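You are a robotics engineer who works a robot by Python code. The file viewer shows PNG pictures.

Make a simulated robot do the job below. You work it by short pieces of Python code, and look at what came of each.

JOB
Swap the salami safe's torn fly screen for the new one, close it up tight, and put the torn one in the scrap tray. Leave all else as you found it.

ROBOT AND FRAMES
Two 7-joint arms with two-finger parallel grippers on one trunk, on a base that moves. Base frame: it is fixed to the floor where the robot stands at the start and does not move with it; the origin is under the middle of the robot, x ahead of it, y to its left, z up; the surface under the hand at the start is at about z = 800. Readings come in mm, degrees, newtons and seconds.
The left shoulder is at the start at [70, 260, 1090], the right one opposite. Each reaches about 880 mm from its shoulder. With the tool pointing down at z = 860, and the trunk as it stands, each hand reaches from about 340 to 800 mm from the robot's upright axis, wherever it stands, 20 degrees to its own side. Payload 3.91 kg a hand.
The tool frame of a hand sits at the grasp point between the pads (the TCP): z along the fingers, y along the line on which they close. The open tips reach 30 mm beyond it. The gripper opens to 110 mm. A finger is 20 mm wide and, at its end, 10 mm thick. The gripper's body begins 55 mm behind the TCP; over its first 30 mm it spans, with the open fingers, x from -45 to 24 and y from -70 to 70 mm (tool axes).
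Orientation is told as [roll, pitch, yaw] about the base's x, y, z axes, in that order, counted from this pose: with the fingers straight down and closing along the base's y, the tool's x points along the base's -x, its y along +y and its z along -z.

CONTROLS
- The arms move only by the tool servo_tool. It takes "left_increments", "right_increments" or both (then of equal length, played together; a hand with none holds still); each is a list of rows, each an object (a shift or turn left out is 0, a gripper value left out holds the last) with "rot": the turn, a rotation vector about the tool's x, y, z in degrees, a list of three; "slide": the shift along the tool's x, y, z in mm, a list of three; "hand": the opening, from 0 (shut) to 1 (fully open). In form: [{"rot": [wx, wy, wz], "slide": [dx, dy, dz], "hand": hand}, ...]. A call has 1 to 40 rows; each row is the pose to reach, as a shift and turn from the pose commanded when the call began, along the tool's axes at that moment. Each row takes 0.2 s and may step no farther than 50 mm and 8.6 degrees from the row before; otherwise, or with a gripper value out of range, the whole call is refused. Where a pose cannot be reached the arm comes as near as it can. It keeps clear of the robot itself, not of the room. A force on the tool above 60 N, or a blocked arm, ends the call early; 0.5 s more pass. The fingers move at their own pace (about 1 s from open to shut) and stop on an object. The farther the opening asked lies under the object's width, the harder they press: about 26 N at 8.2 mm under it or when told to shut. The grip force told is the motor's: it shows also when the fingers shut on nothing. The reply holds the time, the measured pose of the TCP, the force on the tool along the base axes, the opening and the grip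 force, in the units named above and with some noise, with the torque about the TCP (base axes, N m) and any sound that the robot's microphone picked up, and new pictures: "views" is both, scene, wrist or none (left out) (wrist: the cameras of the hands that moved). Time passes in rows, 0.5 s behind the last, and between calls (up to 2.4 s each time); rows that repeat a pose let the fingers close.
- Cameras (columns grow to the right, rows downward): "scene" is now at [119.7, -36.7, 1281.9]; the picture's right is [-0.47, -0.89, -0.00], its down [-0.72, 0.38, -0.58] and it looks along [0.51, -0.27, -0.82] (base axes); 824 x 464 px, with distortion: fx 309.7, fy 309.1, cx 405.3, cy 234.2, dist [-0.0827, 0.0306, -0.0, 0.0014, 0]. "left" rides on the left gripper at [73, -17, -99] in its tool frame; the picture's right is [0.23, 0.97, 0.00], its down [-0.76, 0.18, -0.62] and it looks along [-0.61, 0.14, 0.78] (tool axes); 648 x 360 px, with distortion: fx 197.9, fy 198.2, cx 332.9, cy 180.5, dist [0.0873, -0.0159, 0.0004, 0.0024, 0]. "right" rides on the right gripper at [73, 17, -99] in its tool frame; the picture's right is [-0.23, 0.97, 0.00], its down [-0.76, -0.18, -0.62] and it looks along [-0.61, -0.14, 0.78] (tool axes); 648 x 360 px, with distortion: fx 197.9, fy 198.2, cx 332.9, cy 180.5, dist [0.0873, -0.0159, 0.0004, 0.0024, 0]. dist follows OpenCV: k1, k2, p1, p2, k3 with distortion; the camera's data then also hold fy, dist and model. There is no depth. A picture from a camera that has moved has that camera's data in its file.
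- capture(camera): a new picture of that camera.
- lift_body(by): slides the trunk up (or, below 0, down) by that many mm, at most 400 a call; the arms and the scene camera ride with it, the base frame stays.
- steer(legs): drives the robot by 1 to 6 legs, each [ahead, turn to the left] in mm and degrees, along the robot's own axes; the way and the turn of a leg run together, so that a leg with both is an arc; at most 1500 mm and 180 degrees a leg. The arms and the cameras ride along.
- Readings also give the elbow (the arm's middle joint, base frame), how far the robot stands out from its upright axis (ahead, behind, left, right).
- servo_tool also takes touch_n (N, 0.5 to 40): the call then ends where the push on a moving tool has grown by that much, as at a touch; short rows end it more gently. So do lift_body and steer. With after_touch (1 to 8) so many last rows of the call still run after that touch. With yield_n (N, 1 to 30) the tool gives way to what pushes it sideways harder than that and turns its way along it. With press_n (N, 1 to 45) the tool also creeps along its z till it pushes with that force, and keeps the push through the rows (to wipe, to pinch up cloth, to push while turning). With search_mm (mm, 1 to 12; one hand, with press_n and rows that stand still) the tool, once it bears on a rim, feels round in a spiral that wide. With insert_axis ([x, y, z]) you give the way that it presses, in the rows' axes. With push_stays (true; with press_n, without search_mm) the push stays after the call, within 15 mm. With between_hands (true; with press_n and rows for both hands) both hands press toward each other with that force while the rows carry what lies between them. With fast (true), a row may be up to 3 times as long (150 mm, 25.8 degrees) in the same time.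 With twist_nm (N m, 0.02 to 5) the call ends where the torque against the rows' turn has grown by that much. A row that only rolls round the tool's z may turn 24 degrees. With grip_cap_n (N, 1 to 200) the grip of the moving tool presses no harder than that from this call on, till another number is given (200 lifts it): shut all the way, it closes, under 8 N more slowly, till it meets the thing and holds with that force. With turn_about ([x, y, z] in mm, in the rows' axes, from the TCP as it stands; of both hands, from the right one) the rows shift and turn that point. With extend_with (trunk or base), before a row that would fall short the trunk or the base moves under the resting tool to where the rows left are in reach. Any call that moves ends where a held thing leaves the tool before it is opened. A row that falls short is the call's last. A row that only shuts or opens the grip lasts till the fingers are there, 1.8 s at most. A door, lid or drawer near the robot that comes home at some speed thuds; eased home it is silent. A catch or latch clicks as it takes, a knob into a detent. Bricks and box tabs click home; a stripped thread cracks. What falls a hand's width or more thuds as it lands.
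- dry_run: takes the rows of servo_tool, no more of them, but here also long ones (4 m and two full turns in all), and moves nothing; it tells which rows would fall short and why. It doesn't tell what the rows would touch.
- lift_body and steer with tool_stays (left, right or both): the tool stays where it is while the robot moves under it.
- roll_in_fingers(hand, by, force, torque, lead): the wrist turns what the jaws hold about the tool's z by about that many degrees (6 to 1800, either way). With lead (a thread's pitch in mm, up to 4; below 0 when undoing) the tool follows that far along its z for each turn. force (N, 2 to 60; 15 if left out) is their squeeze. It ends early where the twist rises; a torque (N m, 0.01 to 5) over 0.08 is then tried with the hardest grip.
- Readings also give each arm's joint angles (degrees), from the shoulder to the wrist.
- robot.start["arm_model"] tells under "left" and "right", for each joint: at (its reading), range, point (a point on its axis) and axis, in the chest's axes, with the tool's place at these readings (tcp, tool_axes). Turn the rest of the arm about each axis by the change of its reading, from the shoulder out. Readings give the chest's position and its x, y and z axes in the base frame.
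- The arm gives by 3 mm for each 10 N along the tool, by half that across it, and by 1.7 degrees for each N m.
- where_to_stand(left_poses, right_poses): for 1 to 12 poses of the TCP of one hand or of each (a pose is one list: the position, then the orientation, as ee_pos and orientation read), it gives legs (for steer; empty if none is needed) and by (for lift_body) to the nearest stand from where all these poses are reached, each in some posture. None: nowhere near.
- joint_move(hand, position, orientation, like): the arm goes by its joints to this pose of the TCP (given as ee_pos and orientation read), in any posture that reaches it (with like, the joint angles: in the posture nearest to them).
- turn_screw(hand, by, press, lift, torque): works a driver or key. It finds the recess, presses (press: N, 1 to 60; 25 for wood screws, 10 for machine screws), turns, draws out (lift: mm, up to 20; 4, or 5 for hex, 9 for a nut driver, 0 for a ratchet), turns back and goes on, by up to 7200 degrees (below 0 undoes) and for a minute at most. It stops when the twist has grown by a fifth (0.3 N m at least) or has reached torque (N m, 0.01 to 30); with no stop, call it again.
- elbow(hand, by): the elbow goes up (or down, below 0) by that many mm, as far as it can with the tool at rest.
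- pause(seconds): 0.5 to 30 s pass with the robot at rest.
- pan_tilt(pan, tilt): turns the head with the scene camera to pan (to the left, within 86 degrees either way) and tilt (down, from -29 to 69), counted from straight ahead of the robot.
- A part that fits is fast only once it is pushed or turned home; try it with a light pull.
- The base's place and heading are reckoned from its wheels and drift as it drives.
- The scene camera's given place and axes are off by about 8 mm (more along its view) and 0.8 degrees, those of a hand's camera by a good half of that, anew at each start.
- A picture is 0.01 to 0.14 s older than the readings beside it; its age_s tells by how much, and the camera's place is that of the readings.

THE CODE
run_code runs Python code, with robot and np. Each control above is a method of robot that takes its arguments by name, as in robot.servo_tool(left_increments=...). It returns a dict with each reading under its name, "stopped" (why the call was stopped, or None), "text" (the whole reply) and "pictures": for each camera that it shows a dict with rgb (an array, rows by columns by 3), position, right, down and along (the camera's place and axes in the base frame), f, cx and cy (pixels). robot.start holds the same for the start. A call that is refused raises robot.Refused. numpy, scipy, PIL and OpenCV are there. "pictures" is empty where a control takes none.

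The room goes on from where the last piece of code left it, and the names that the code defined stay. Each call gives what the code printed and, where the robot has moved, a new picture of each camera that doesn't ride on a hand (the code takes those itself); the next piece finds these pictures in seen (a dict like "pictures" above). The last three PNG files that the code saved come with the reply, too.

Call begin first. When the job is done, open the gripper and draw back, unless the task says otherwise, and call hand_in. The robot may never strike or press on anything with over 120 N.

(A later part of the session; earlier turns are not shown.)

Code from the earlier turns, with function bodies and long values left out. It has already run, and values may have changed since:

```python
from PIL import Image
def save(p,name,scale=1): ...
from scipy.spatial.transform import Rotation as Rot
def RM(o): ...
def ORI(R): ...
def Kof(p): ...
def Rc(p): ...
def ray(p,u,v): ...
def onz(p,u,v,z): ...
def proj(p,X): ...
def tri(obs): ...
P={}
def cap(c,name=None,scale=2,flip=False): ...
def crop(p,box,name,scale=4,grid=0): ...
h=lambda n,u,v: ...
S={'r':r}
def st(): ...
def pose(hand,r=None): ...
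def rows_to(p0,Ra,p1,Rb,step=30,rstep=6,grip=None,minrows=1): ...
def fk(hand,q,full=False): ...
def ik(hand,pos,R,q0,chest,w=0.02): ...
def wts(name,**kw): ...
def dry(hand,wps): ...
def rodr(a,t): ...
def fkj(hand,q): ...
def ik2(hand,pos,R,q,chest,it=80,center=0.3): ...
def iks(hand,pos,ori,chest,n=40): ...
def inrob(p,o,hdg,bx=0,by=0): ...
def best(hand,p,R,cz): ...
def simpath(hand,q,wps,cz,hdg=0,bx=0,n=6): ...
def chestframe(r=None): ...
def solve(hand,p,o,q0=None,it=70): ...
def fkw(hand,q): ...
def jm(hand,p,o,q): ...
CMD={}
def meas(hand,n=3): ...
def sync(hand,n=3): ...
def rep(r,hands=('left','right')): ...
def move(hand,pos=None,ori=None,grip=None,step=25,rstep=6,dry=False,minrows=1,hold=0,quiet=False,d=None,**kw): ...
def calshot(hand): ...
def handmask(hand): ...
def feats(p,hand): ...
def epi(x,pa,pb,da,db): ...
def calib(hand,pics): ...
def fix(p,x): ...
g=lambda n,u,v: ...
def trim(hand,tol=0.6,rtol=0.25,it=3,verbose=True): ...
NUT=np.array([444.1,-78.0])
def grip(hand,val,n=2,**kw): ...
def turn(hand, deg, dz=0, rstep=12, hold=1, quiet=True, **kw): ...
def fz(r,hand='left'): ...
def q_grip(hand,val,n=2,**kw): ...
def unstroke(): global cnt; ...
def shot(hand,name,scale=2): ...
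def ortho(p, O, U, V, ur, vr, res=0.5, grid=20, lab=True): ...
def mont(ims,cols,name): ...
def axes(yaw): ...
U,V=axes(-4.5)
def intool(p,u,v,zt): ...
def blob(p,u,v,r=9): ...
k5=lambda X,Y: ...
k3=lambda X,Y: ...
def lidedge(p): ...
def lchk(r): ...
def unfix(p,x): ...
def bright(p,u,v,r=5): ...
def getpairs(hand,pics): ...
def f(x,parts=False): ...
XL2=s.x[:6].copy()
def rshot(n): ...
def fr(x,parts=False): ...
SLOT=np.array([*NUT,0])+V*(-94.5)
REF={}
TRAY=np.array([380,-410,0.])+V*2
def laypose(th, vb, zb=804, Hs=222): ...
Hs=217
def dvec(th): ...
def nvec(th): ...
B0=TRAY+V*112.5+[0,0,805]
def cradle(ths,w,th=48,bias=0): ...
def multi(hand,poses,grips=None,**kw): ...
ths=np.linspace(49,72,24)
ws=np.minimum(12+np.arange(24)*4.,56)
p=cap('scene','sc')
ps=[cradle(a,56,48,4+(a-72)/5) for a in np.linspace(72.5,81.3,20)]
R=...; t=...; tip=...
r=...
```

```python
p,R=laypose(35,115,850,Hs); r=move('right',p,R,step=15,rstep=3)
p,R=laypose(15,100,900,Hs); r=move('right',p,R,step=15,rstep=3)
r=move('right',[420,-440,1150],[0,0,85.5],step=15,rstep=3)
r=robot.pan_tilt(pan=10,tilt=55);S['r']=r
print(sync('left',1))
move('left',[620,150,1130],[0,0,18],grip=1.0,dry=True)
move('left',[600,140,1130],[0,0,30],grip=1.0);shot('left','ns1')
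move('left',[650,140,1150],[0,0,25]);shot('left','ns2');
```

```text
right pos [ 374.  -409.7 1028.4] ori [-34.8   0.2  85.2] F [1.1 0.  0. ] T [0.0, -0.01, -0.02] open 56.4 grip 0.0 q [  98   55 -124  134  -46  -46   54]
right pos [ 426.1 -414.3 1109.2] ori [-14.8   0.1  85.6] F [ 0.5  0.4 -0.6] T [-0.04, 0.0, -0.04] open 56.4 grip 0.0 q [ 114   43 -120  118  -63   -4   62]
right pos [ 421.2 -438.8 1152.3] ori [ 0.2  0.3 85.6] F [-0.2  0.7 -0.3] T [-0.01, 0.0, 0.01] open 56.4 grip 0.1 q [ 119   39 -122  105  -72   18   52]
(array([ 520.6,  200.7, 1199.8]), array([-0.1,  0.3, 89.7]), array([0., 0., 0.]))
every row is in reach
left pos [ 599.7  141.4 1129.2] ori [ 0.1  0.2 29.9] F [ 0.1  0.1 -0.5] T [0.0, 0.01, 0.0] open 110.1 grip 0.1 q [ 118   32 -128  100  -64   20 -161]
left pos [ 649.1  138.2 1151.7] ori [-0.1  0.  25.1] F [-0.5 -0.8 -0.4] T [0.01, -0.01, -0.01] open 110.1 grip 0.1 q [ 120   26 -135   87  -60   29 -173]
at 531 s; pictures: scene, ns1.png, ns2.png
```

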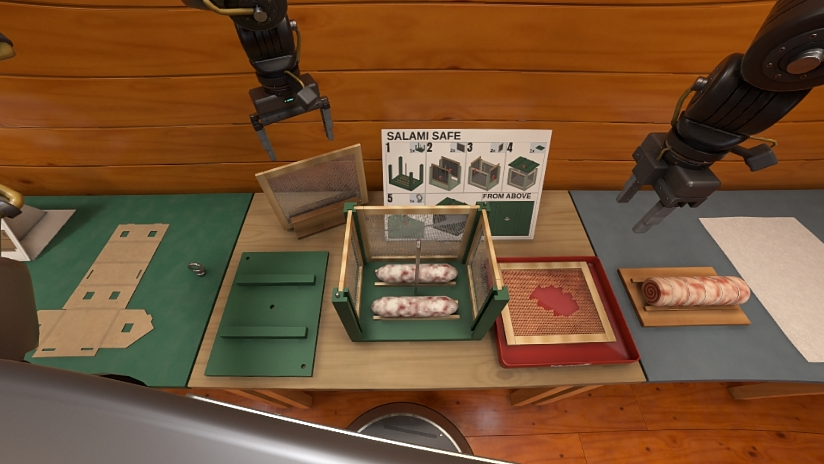

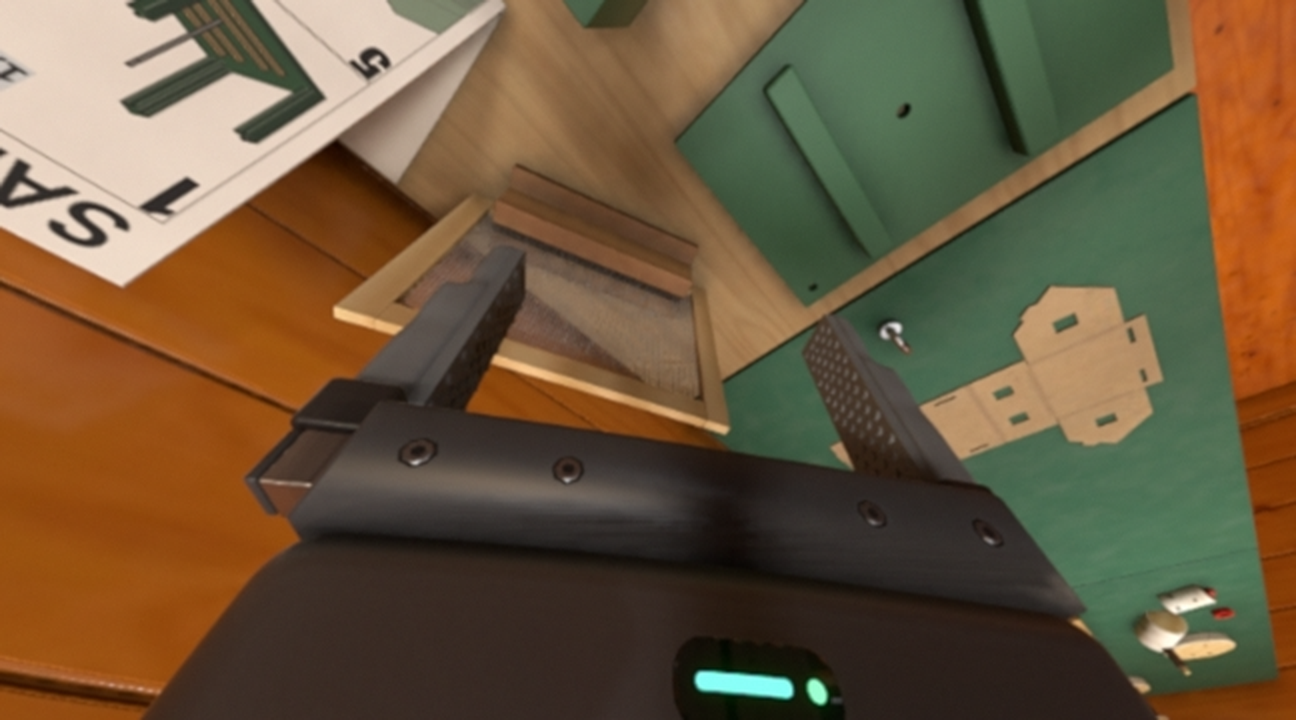

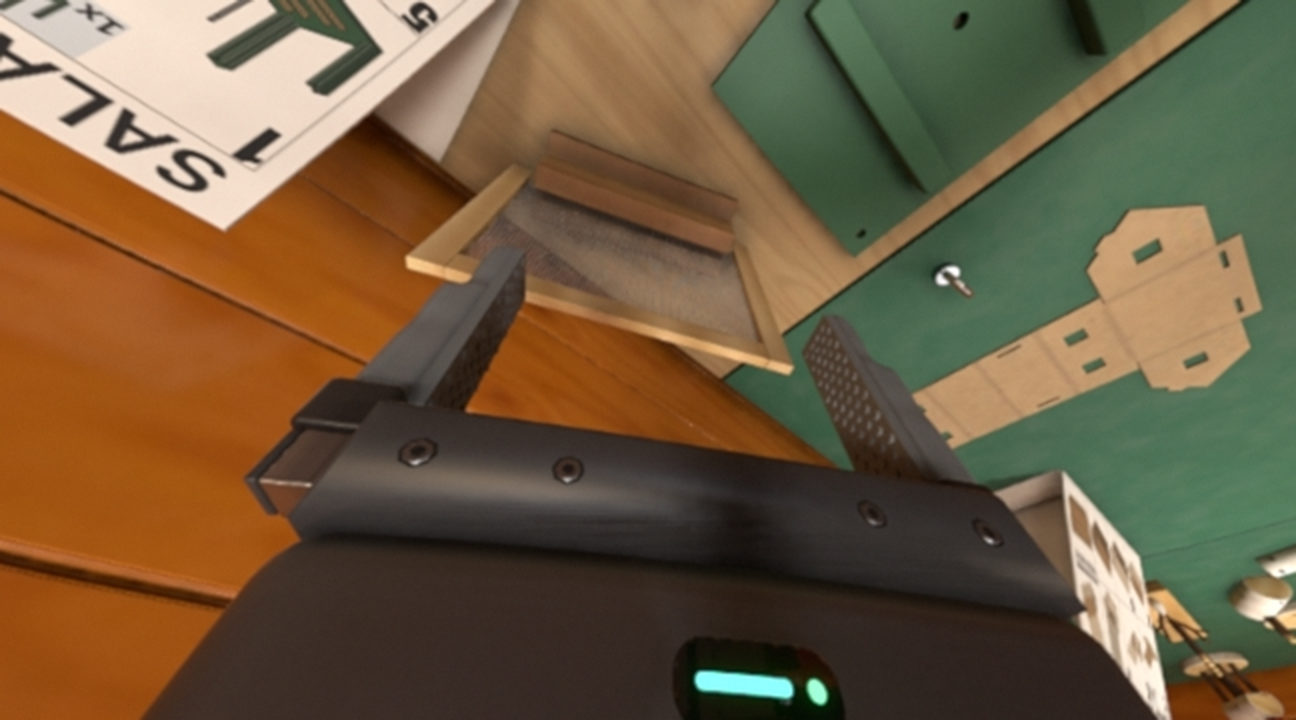

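```python
P['l2f']=fix(P['l2'],XL2)
print('TL far',tri([h('ns1',727,434),h('ns2',792,374),h('o5',1012,472),h('lside',1226,584)]))
print('TR far',tri([h('ns1',333,317),h('ns2',406,266),h('l2f',288,27)]))
print('BR near',tri([h('ns1',473,195),h('ns2',514,164)]))
print('table back',[onz(*h('ns2',u,v),800) for u,v in [(470,195),(726,378),(830,468)]],onz(*h('lside',1272,152),800),onz(*h('lside',1020,382),800))
U2,V2=axes(18.5);O2=np.array([727,159,1026.])
for z in (1022,1028):
    O2[2]=z;mont([ortho(P[n],O2,U2,V2,(-160,160),(-30,30),0.2,10) for n in ('ns1','ns2','o5','l2f')],1,'z%d.png'%z)
```

```text
TL far (array([ 684.1,  281.1, 1025.3]), [1.2, 0.1, 1.1, 0.3])
TR far (array([ 767.3,   34.1, 1031.5]), [0.8, 1.0, 0.5])
BR near (array([759.9,  32.2, 824.1]), [0.5, 0.5])
table back [array([827.6,   5.2, 800. ]), array([845.6, 404. , 800. ]), array([887.2, 702.3, 800. ])] [843.9 401.9 800. ] [834.1 202.8 800. ]
at 531 s; pictures: z1022.png, z1028.png
```

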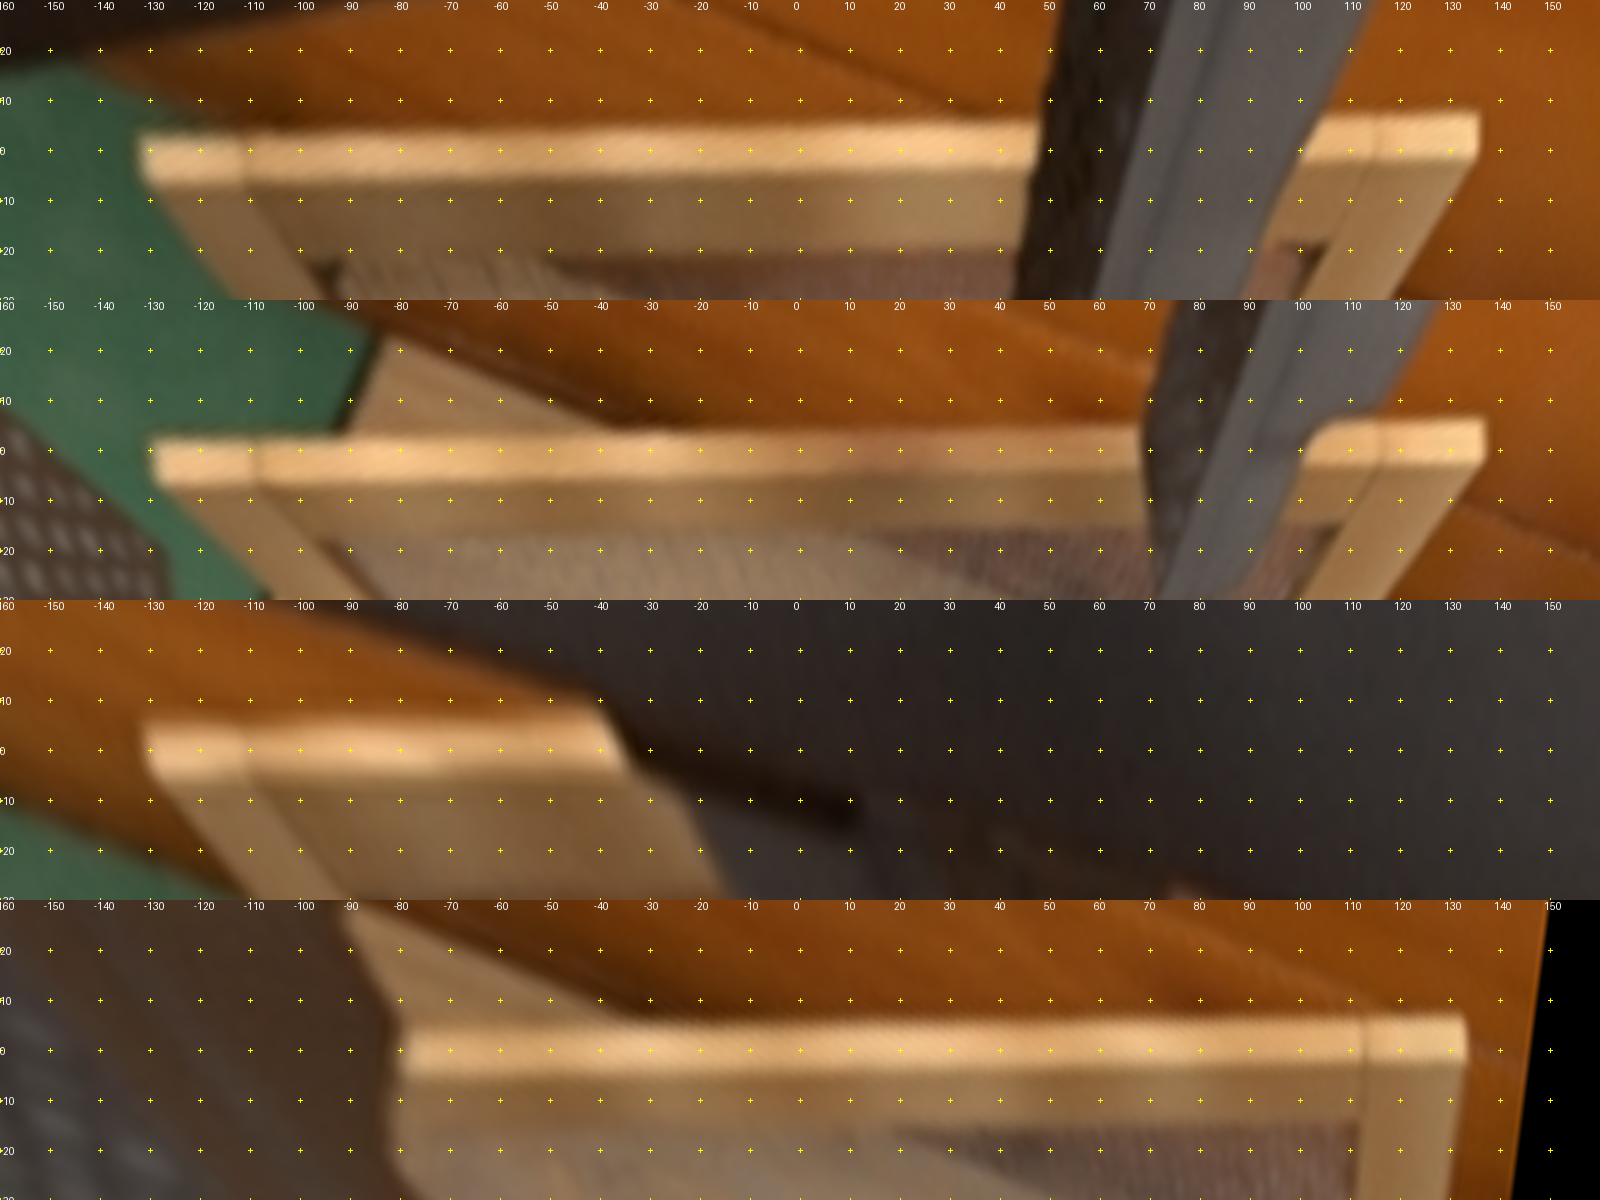

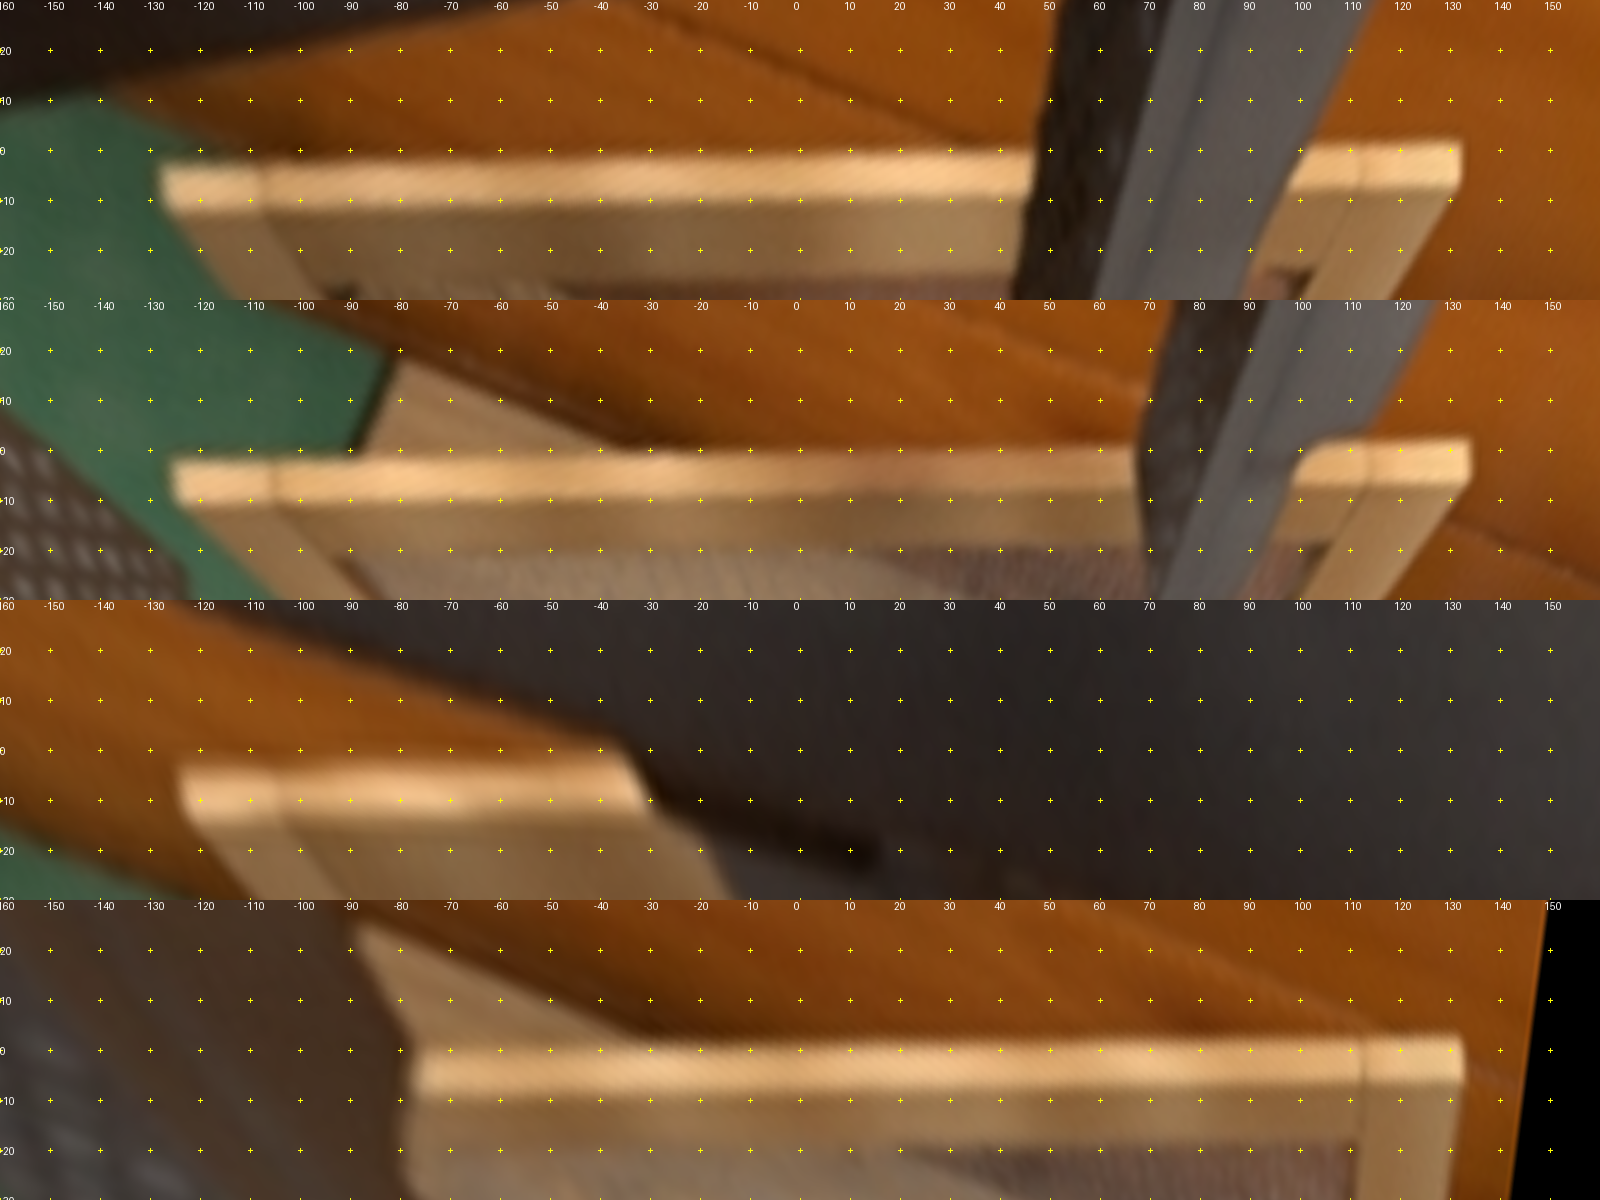

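```python
NS=np.array([721.9,153.6,1029.5])
move('left',[680,150,1140],[0,0,109.4],quiet=True,grip=0.3)
move('left',[NS[0],NS[1],1030],[0,0,109.4],dry=True)
move('left',[NS[0],NS[1],1100],[0,0,109.4],step=12,touch_n=6);trim('left',it=2)
shot('left','ns3')
U2,V2=axes(19.4)
mont([ortho(P[n],NS,U2,V2,(-160,160),(-30,30),0.2,10) for n in ('ns1','ns2','ns3')],1,'a.png')
```

```text
every row is in reach
left pos [ 723.5  152.4 1099.6] ori [  0.1   0.  109.3] F [ 0.3 -0.6 -0.4] T [-0.02, 0.01, 0.01] open 32.8 grip 0.0 q [ 105   22 -128   58  -69   29 -109]
 trim 1 err [ 0.4 -0.1  0.4] [0.1, 0.0, -0.1] F [0.6, -0.2, -0.4] T [0.01, -0.02, -0.04]
at 540 s; pictures: scene, ns3.png, a.png
```

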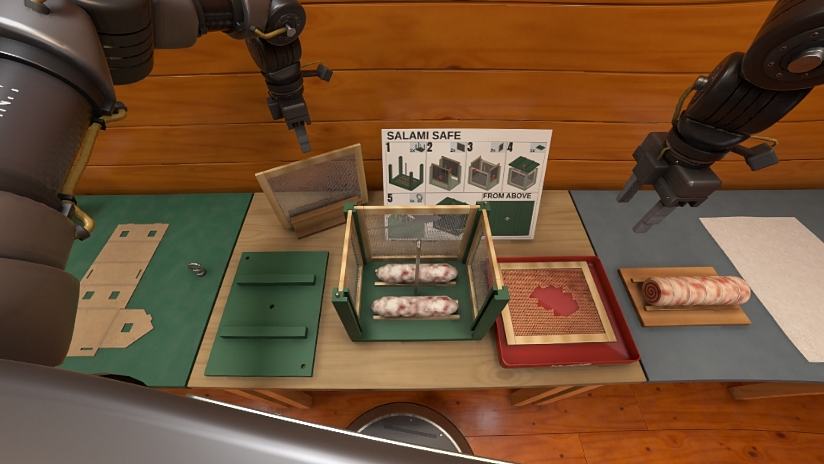

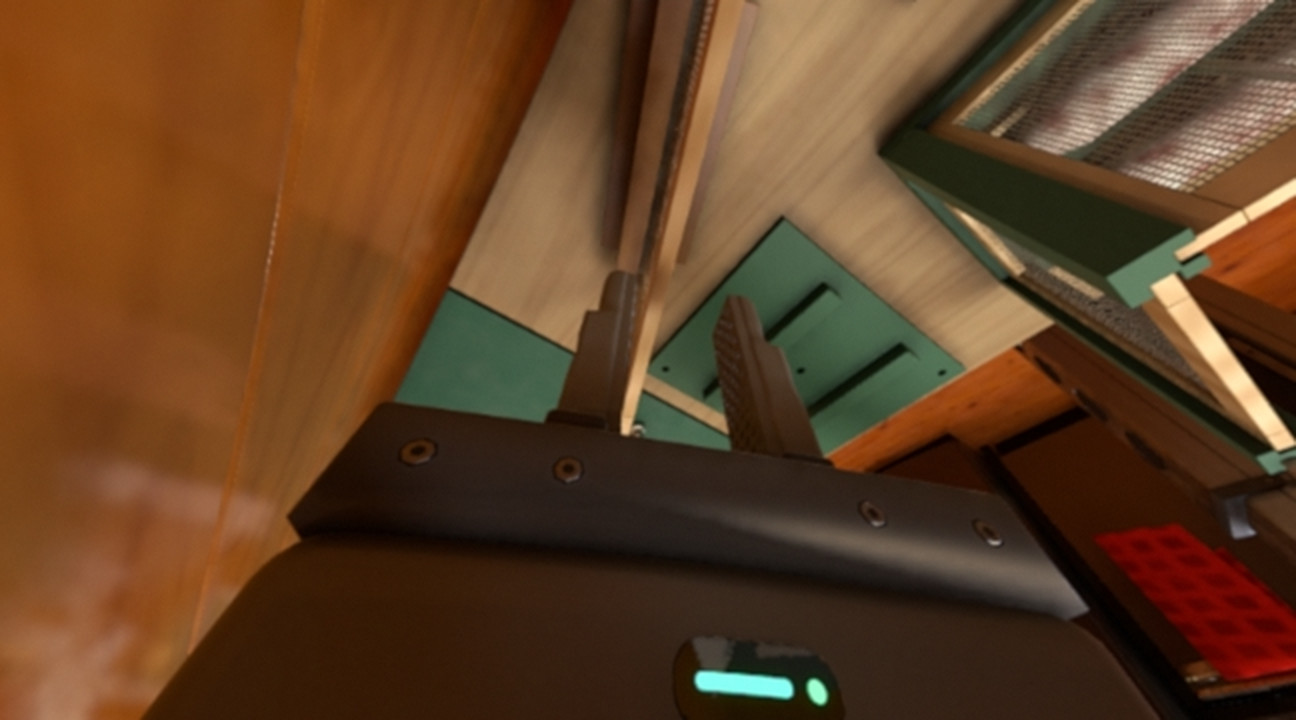

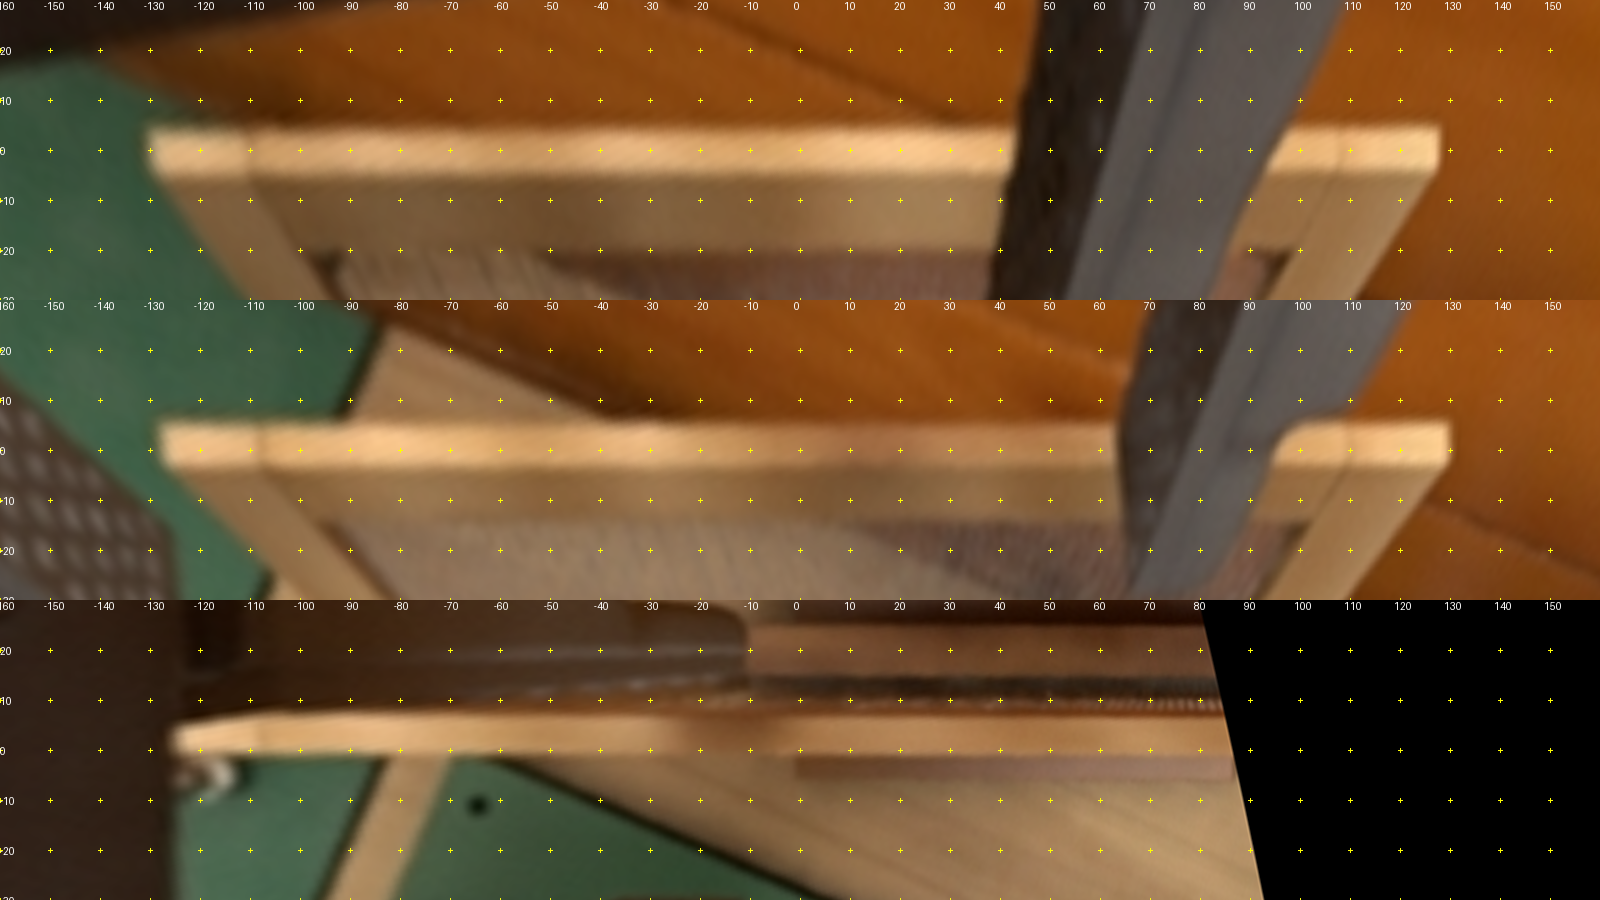

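```python
G=NS+V2*3;G[2]=1028
move('left',G,[0,0,109.4],step=6,touch_n=4);trim('left',it=3)
shot('left','ns4')
grip('left',0,4)
r=robot.pause(seconds=1);rep(r,('left',))
NSG=pose('left')
for dz in (4,15,35):
    r=move('left',d=[0,0,dz],step=3,hold=2,touch_n=6)
    if r['stopped']:break
shot('left','ns5');
```

```text
left pos [ 724.2  155.8 1028. ] ori [  0.1   0.  109.3] F [-0.4  0.3  0.1] T [-0.01, 0.02, 0.02] open 32.8 grip 0.0 q [  98   22 -126   54  -66   25 -110]
 trim 3 err [-0.4 -0.   0.6] [0.1, 0.0, -0.2] F [0.2, -0.8, -0.3] T [0.04, -0.03, 0.01]
left pos [ 725.3  154.6 1027.3] ori [  0.1   0.  109.2] F [ 0.8  0.5 -0.6] T [0.01, -0.02, 0.0] open 7.6 grip 25.9 q [  97   22 -126   54  -66   25 -110]
left pos [ 725.3  154.5 1027.3] ori [  0.1   0.  109.2] F [-0.2  0.8  0.4] T [-0.03, 0.02, 0.01] open 7.6 grip 26.1 q [  97   22 -126   54  -66   25 -110]
left pos [ 726.4  154.4 1031.7] ori [  0.1   0.  109.2] F [ 0.4 -0.1 -0.5] T [0.02, 0.0, 0.03] open 7.6 grip 26.0 q [  98   22 -126   54  -66   25 -110]
left pos [ 724.8  156.8 1047.2] ori [  0.1   0.  109.2] F [-0.4  0.3 -1. ] T [0.03, 0.0, -0.01] open 7.6 grip 25.6 q [  99   22 -126   55  -67   25 -110]
left pos [ 725.7  155.6 1081.4] ori [  0.1   0.  109.3] F [0.9 0.5 0.1] T [0.01, 0.0, 0.02] open 7.6 grip 25.5 q [ 103   22 -126   56  -70   27 -111]
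at 556 s; pictures: scene, ns4.png, ns5.png
```

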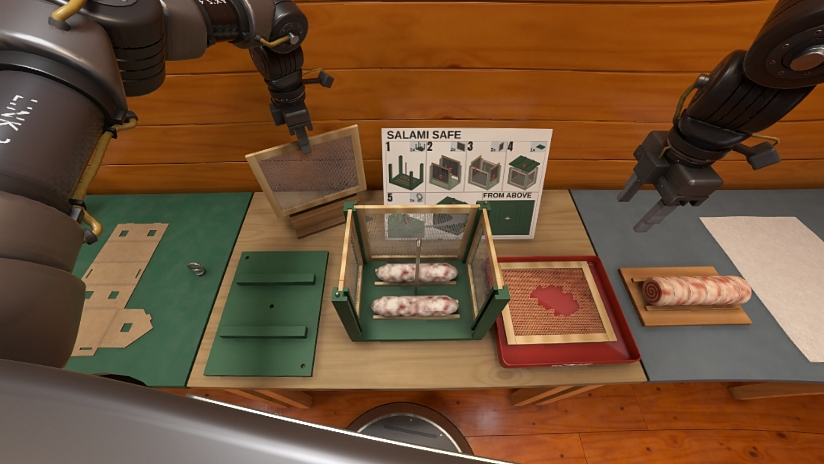

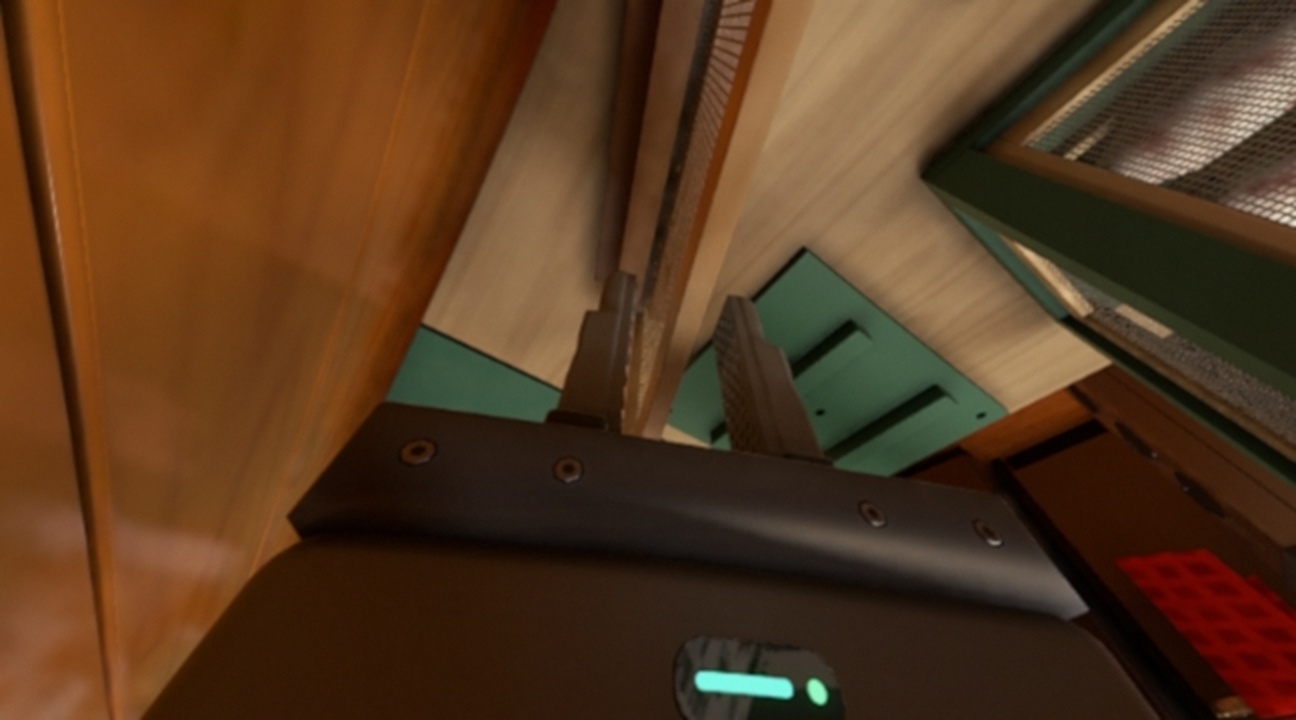

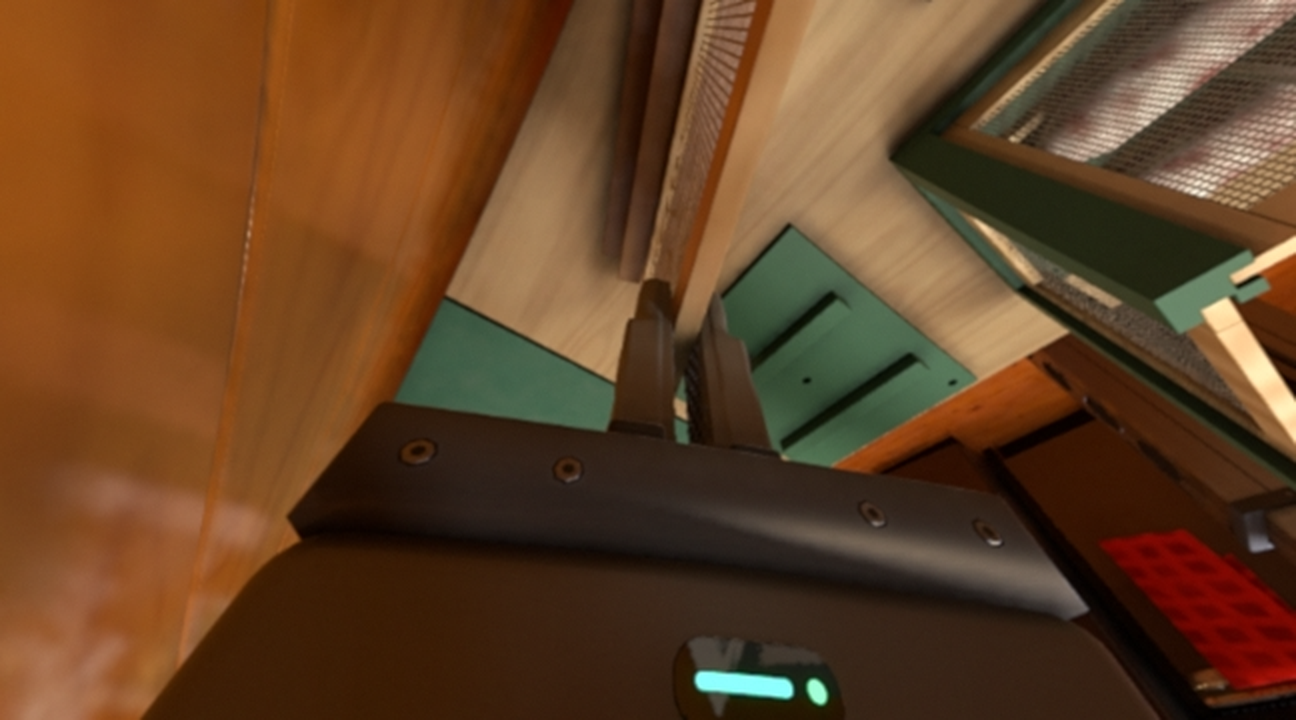

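```python
move('left',d=[0,0,50],step=8,touch_n=6)
move('left',[620,200,1305],[0,0,105],dry=True)
r=move('left',[620,200,1305],[0,0,105],step=12)
move('left',[SLOT[0],SLOT[1],1305],[0,0,85.7],dry=True)
```

```text
left pos [ 724.1  154.9 1132.9] ori [  0.1   0.  109.2] F [ 0.6 -0.3 -0.4] T [-0.01, 0.04, -0.03] open 7.6 grip 25.9 q [ 108   22 -127   56  -74   30 -113]
every row is in reach
left pos [ 621.8  201.  1306.7] ori [  0.   -0.1 105.3] F [ 0.4  1.1 -1.6] T [0.02, -0.01, 0.01] open 7.6 grip 25.8 q [ 138   31 -135   86  -78   41 -106]
every row is in reach
at 562 s; pictures: scene
```

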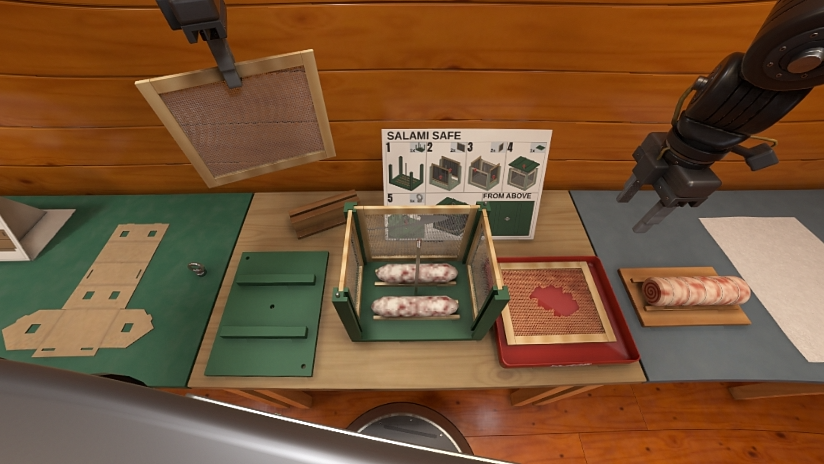

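```python
r=move('left',[SLOT[0],SLOT[1],1305],[0,0,85.7],step=14)
Robs=Rot.from_rotvec(V*42,degrees=True).as_matrix()@RM([0,0,85.5])
Pobs=np.array([*NUT,1115])+U*225+V*(-77)
print(Pobs)
move('right',Pobs,Robs,dry=True)
r=move('right',Pobs,Robs,grip=1.0,step=12,rstep=3)
r=move('left',d=[0,0,-30],step=6);trim('left',it=2)
shot('right','ob1',2)
p=cap('scene','in1',2)
```

```text
left pos [ 350.9  -72.1 1302.5] ori [ 0.1  0.2 85.7] F [ 0.6 -0.3 -1.4] T [0.01, -0.01, 0.01] open 7.6 grip 25.7 q [138   6 -98 118 -62  40 -51]
[ 349.7 -296.3 1115. ]
every row is in reach
right pos [ 352.  -296.2 1116. ] ori [  0.5 -41.7  85.3] F [0.7 0.1 0.1] T [-0.01, -0.02, 0.03] open 110.1 grip 0.0 q [ 101   56 -110  124  -42   22   63]
left pos [ 349.8  -71.7 1274. ] ori [ 0.1  0.2 85.7] F [ 0.5  0.5 -0.7] T [-0.01, -0.03, 0.0] open 7.6 grip 25.6 q [ 136    5 -100  120  -59   36  -48]
 trim 2 err [0.4 0.7 2.3] [0.1, 0.0, -0.1] F [0.1, 0.6, -1.0] T [-0.02, -0.03, -0.04]
at 577 s; pictures: scene, ob1.png, in1.png
```

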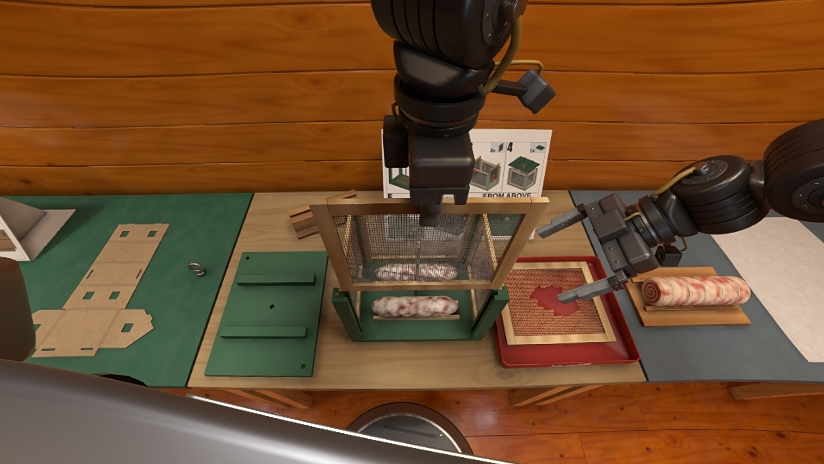

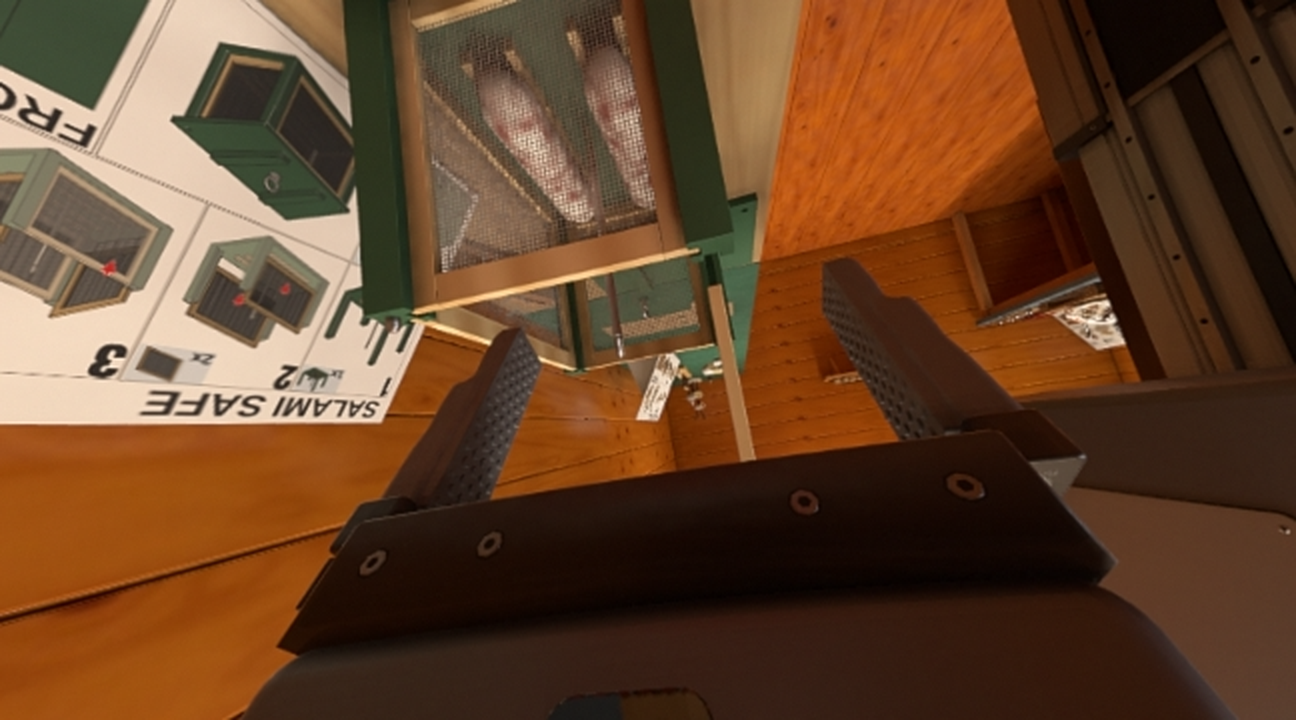

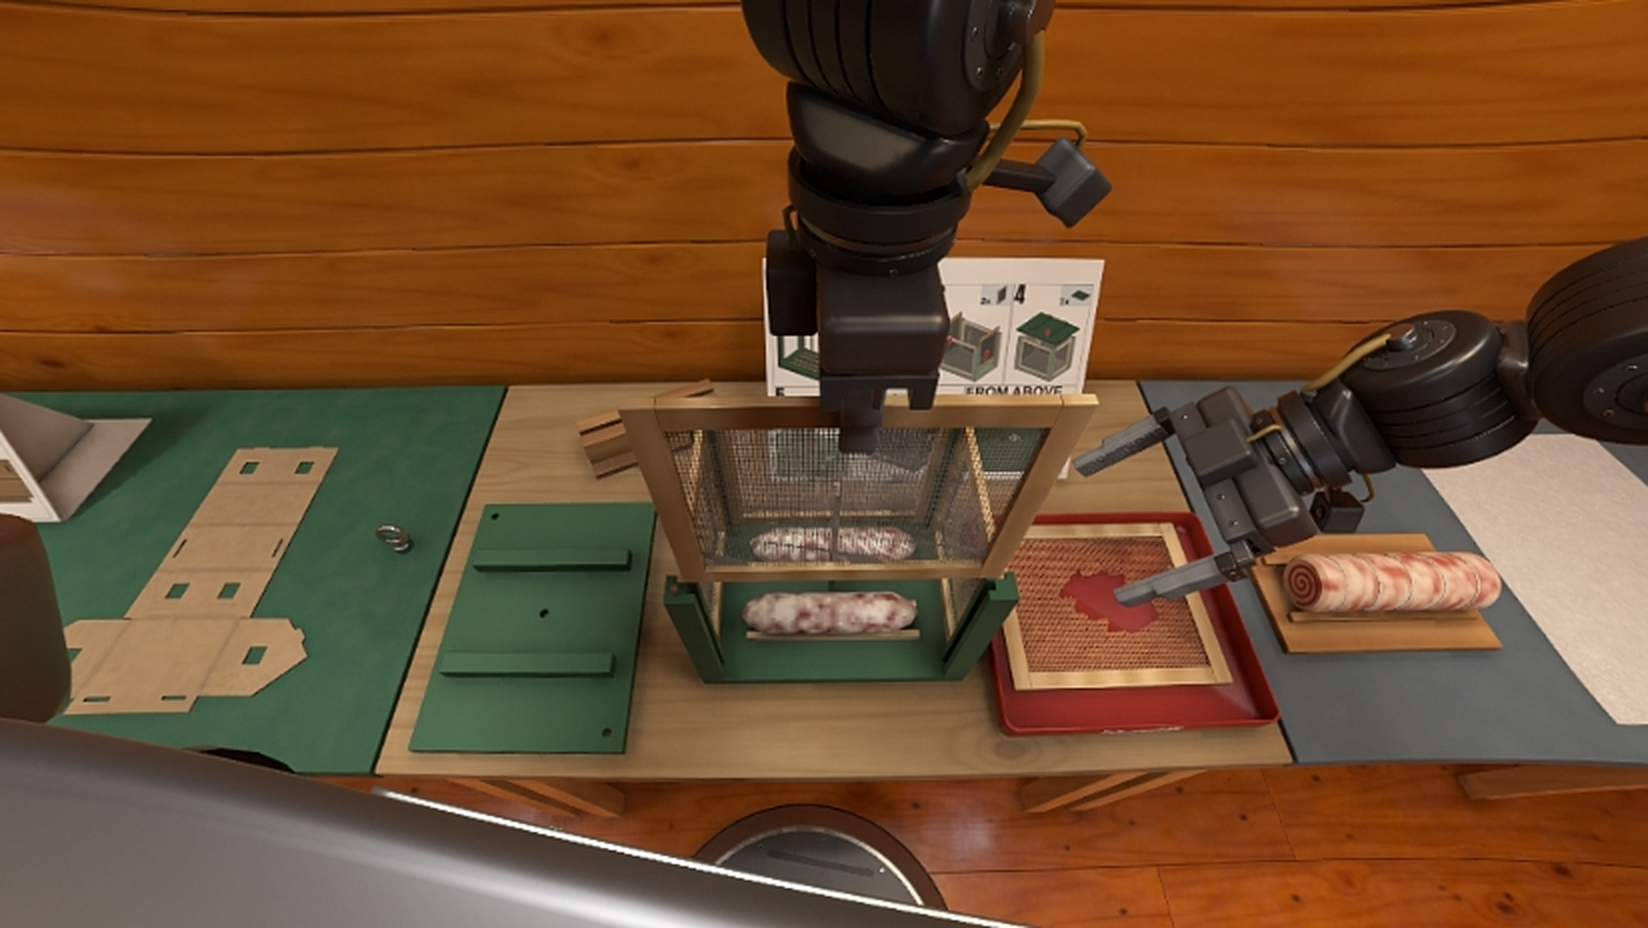

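```python
r=move('left',d=[0,0,-11],step=2,touch_n=3);trim('left',it=2)
Z=np.array([0,0,1.])
def views(tag='v'):
    p=shot('right','ob',0);s=robot.capture(camera='scene')['pictures']['scene'];P['in']=s
    a=ortho(p,np.array([*NUT,0])+U*128,V,Z,(-125,-65),(1005,1085),0.1,10)
    b=Image.fromarray(s['rgb']).crop((325,272,365,312)).resize((400,400),Image.BICUBIC)
    cc=Image.fromarray(s['rgb']).crop((476,272,516,312)).resize((400,400),Image.BICUBIC)
    s2=REF[220][0]
    d=Image.fromarray(s2['rgb']).crop((325,271,365,311)).resize((400,400),Image.BICUBIC)
    e=Image.fromarray(s2['rgb']).crop((476,271,516,311)).resize((400,400),Image.BICUBIC)
    M=Image.new('RGB',(1400,800));M.paste(a,(0,0));M.paste(b,(600,0));M.paste(cc,(1000,0));M.paste(d,(600,400));M.paste(e,(1000,400));M.save(tag+'.png')
    print('left',pose('left')[0],ORI(pose('left')[1]))
views()
```

```text
left pos [ 349.8  -69.8 1264.4] ori [ 0.1  0.  85.6] F [ 0.1  0.7 -0.7] T [0.02, -0.02, 0.02] open 7.6 grip 26.1 q [ 134    5 -101  121  -59   34  -48]
 trim 0 err [-0.  -0.5 -0.3] [0.1, 0.0, -0.1] F [0.4, 0.5, -1.2] T [0.01, 0.02, -0.02]
left [ 349.9  -70.1 1264.3] [ 0.1  0.  85.6]
at 579 s; pictures: scene, v.png
```

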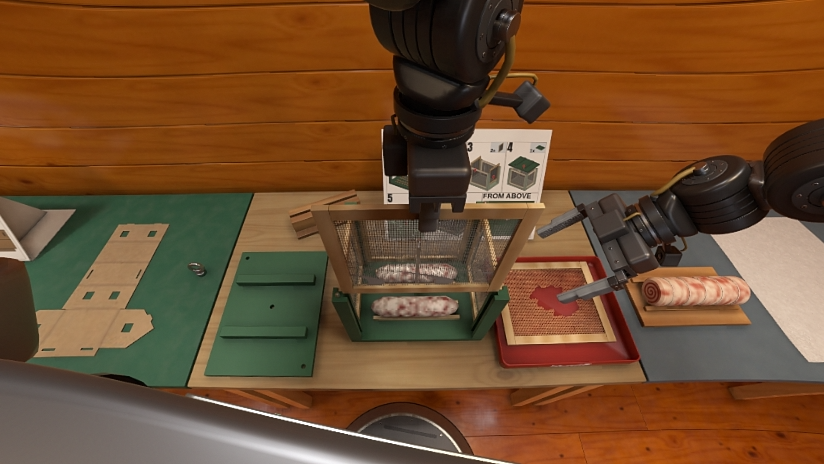

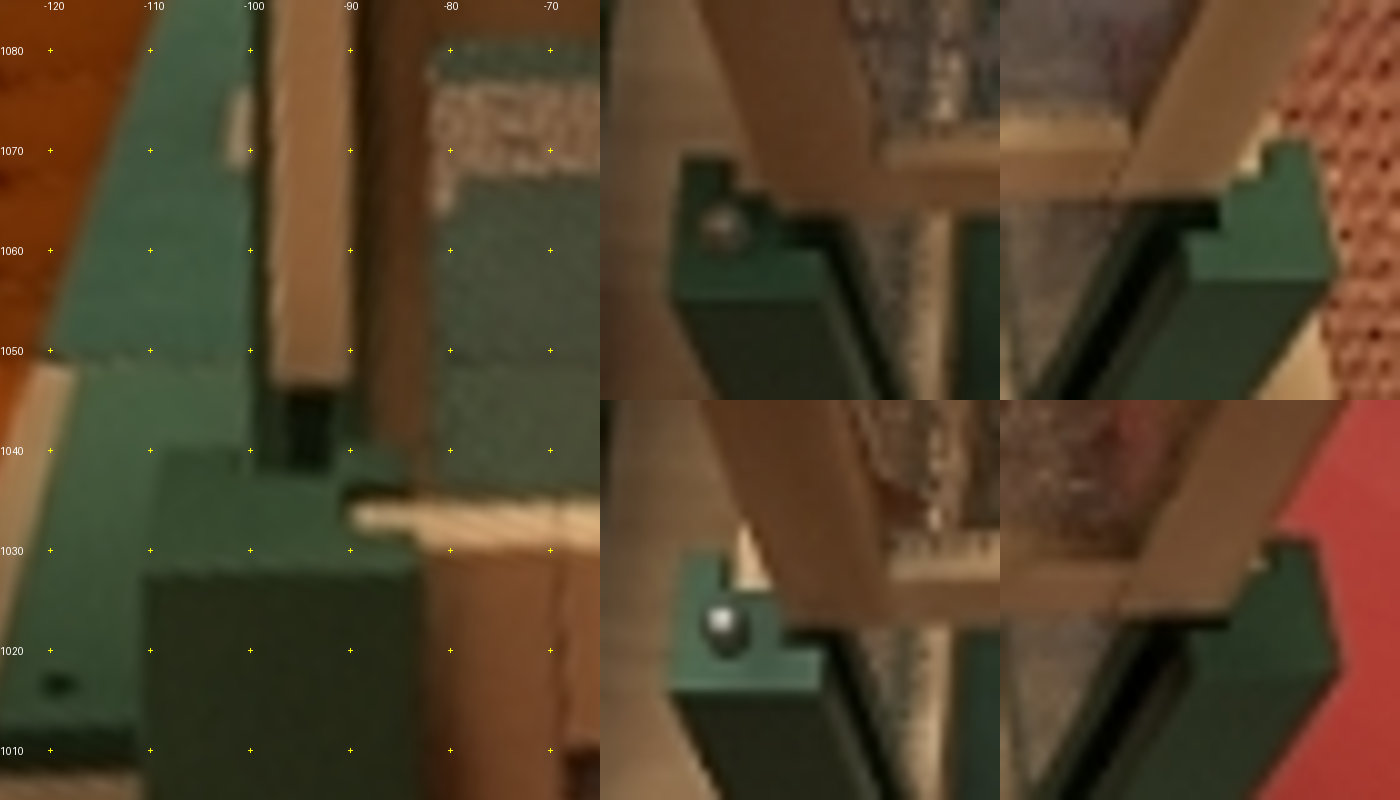

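```python
r=move('left',d=V*(-1.5)+U*1.8+Z*(-4.5),step=1.5,touch_n=3);trim('left',it=3)
views()
```

```text
left pos [ 347.4  -71.3 1258.9] ori [ 0.1 -0.1 85.6] F [-0.2  0.4 -0.9] T [0.0, 0.0, 0.02] open 7.6 grip 25.7 q [ 134    5 -101  122  -59   33  -47]
 trim 3 err [-1.6 -1.1 -1. ] [0.2, -0.0, 0.5] F [0.0, 0.0, -0.8] T [0.05, 0.01, 0.02]
left [ 349.9  -71.2 1260.5] [ 0.2  0.  86.2]
at 585 s; pictures: scene, v.png
```

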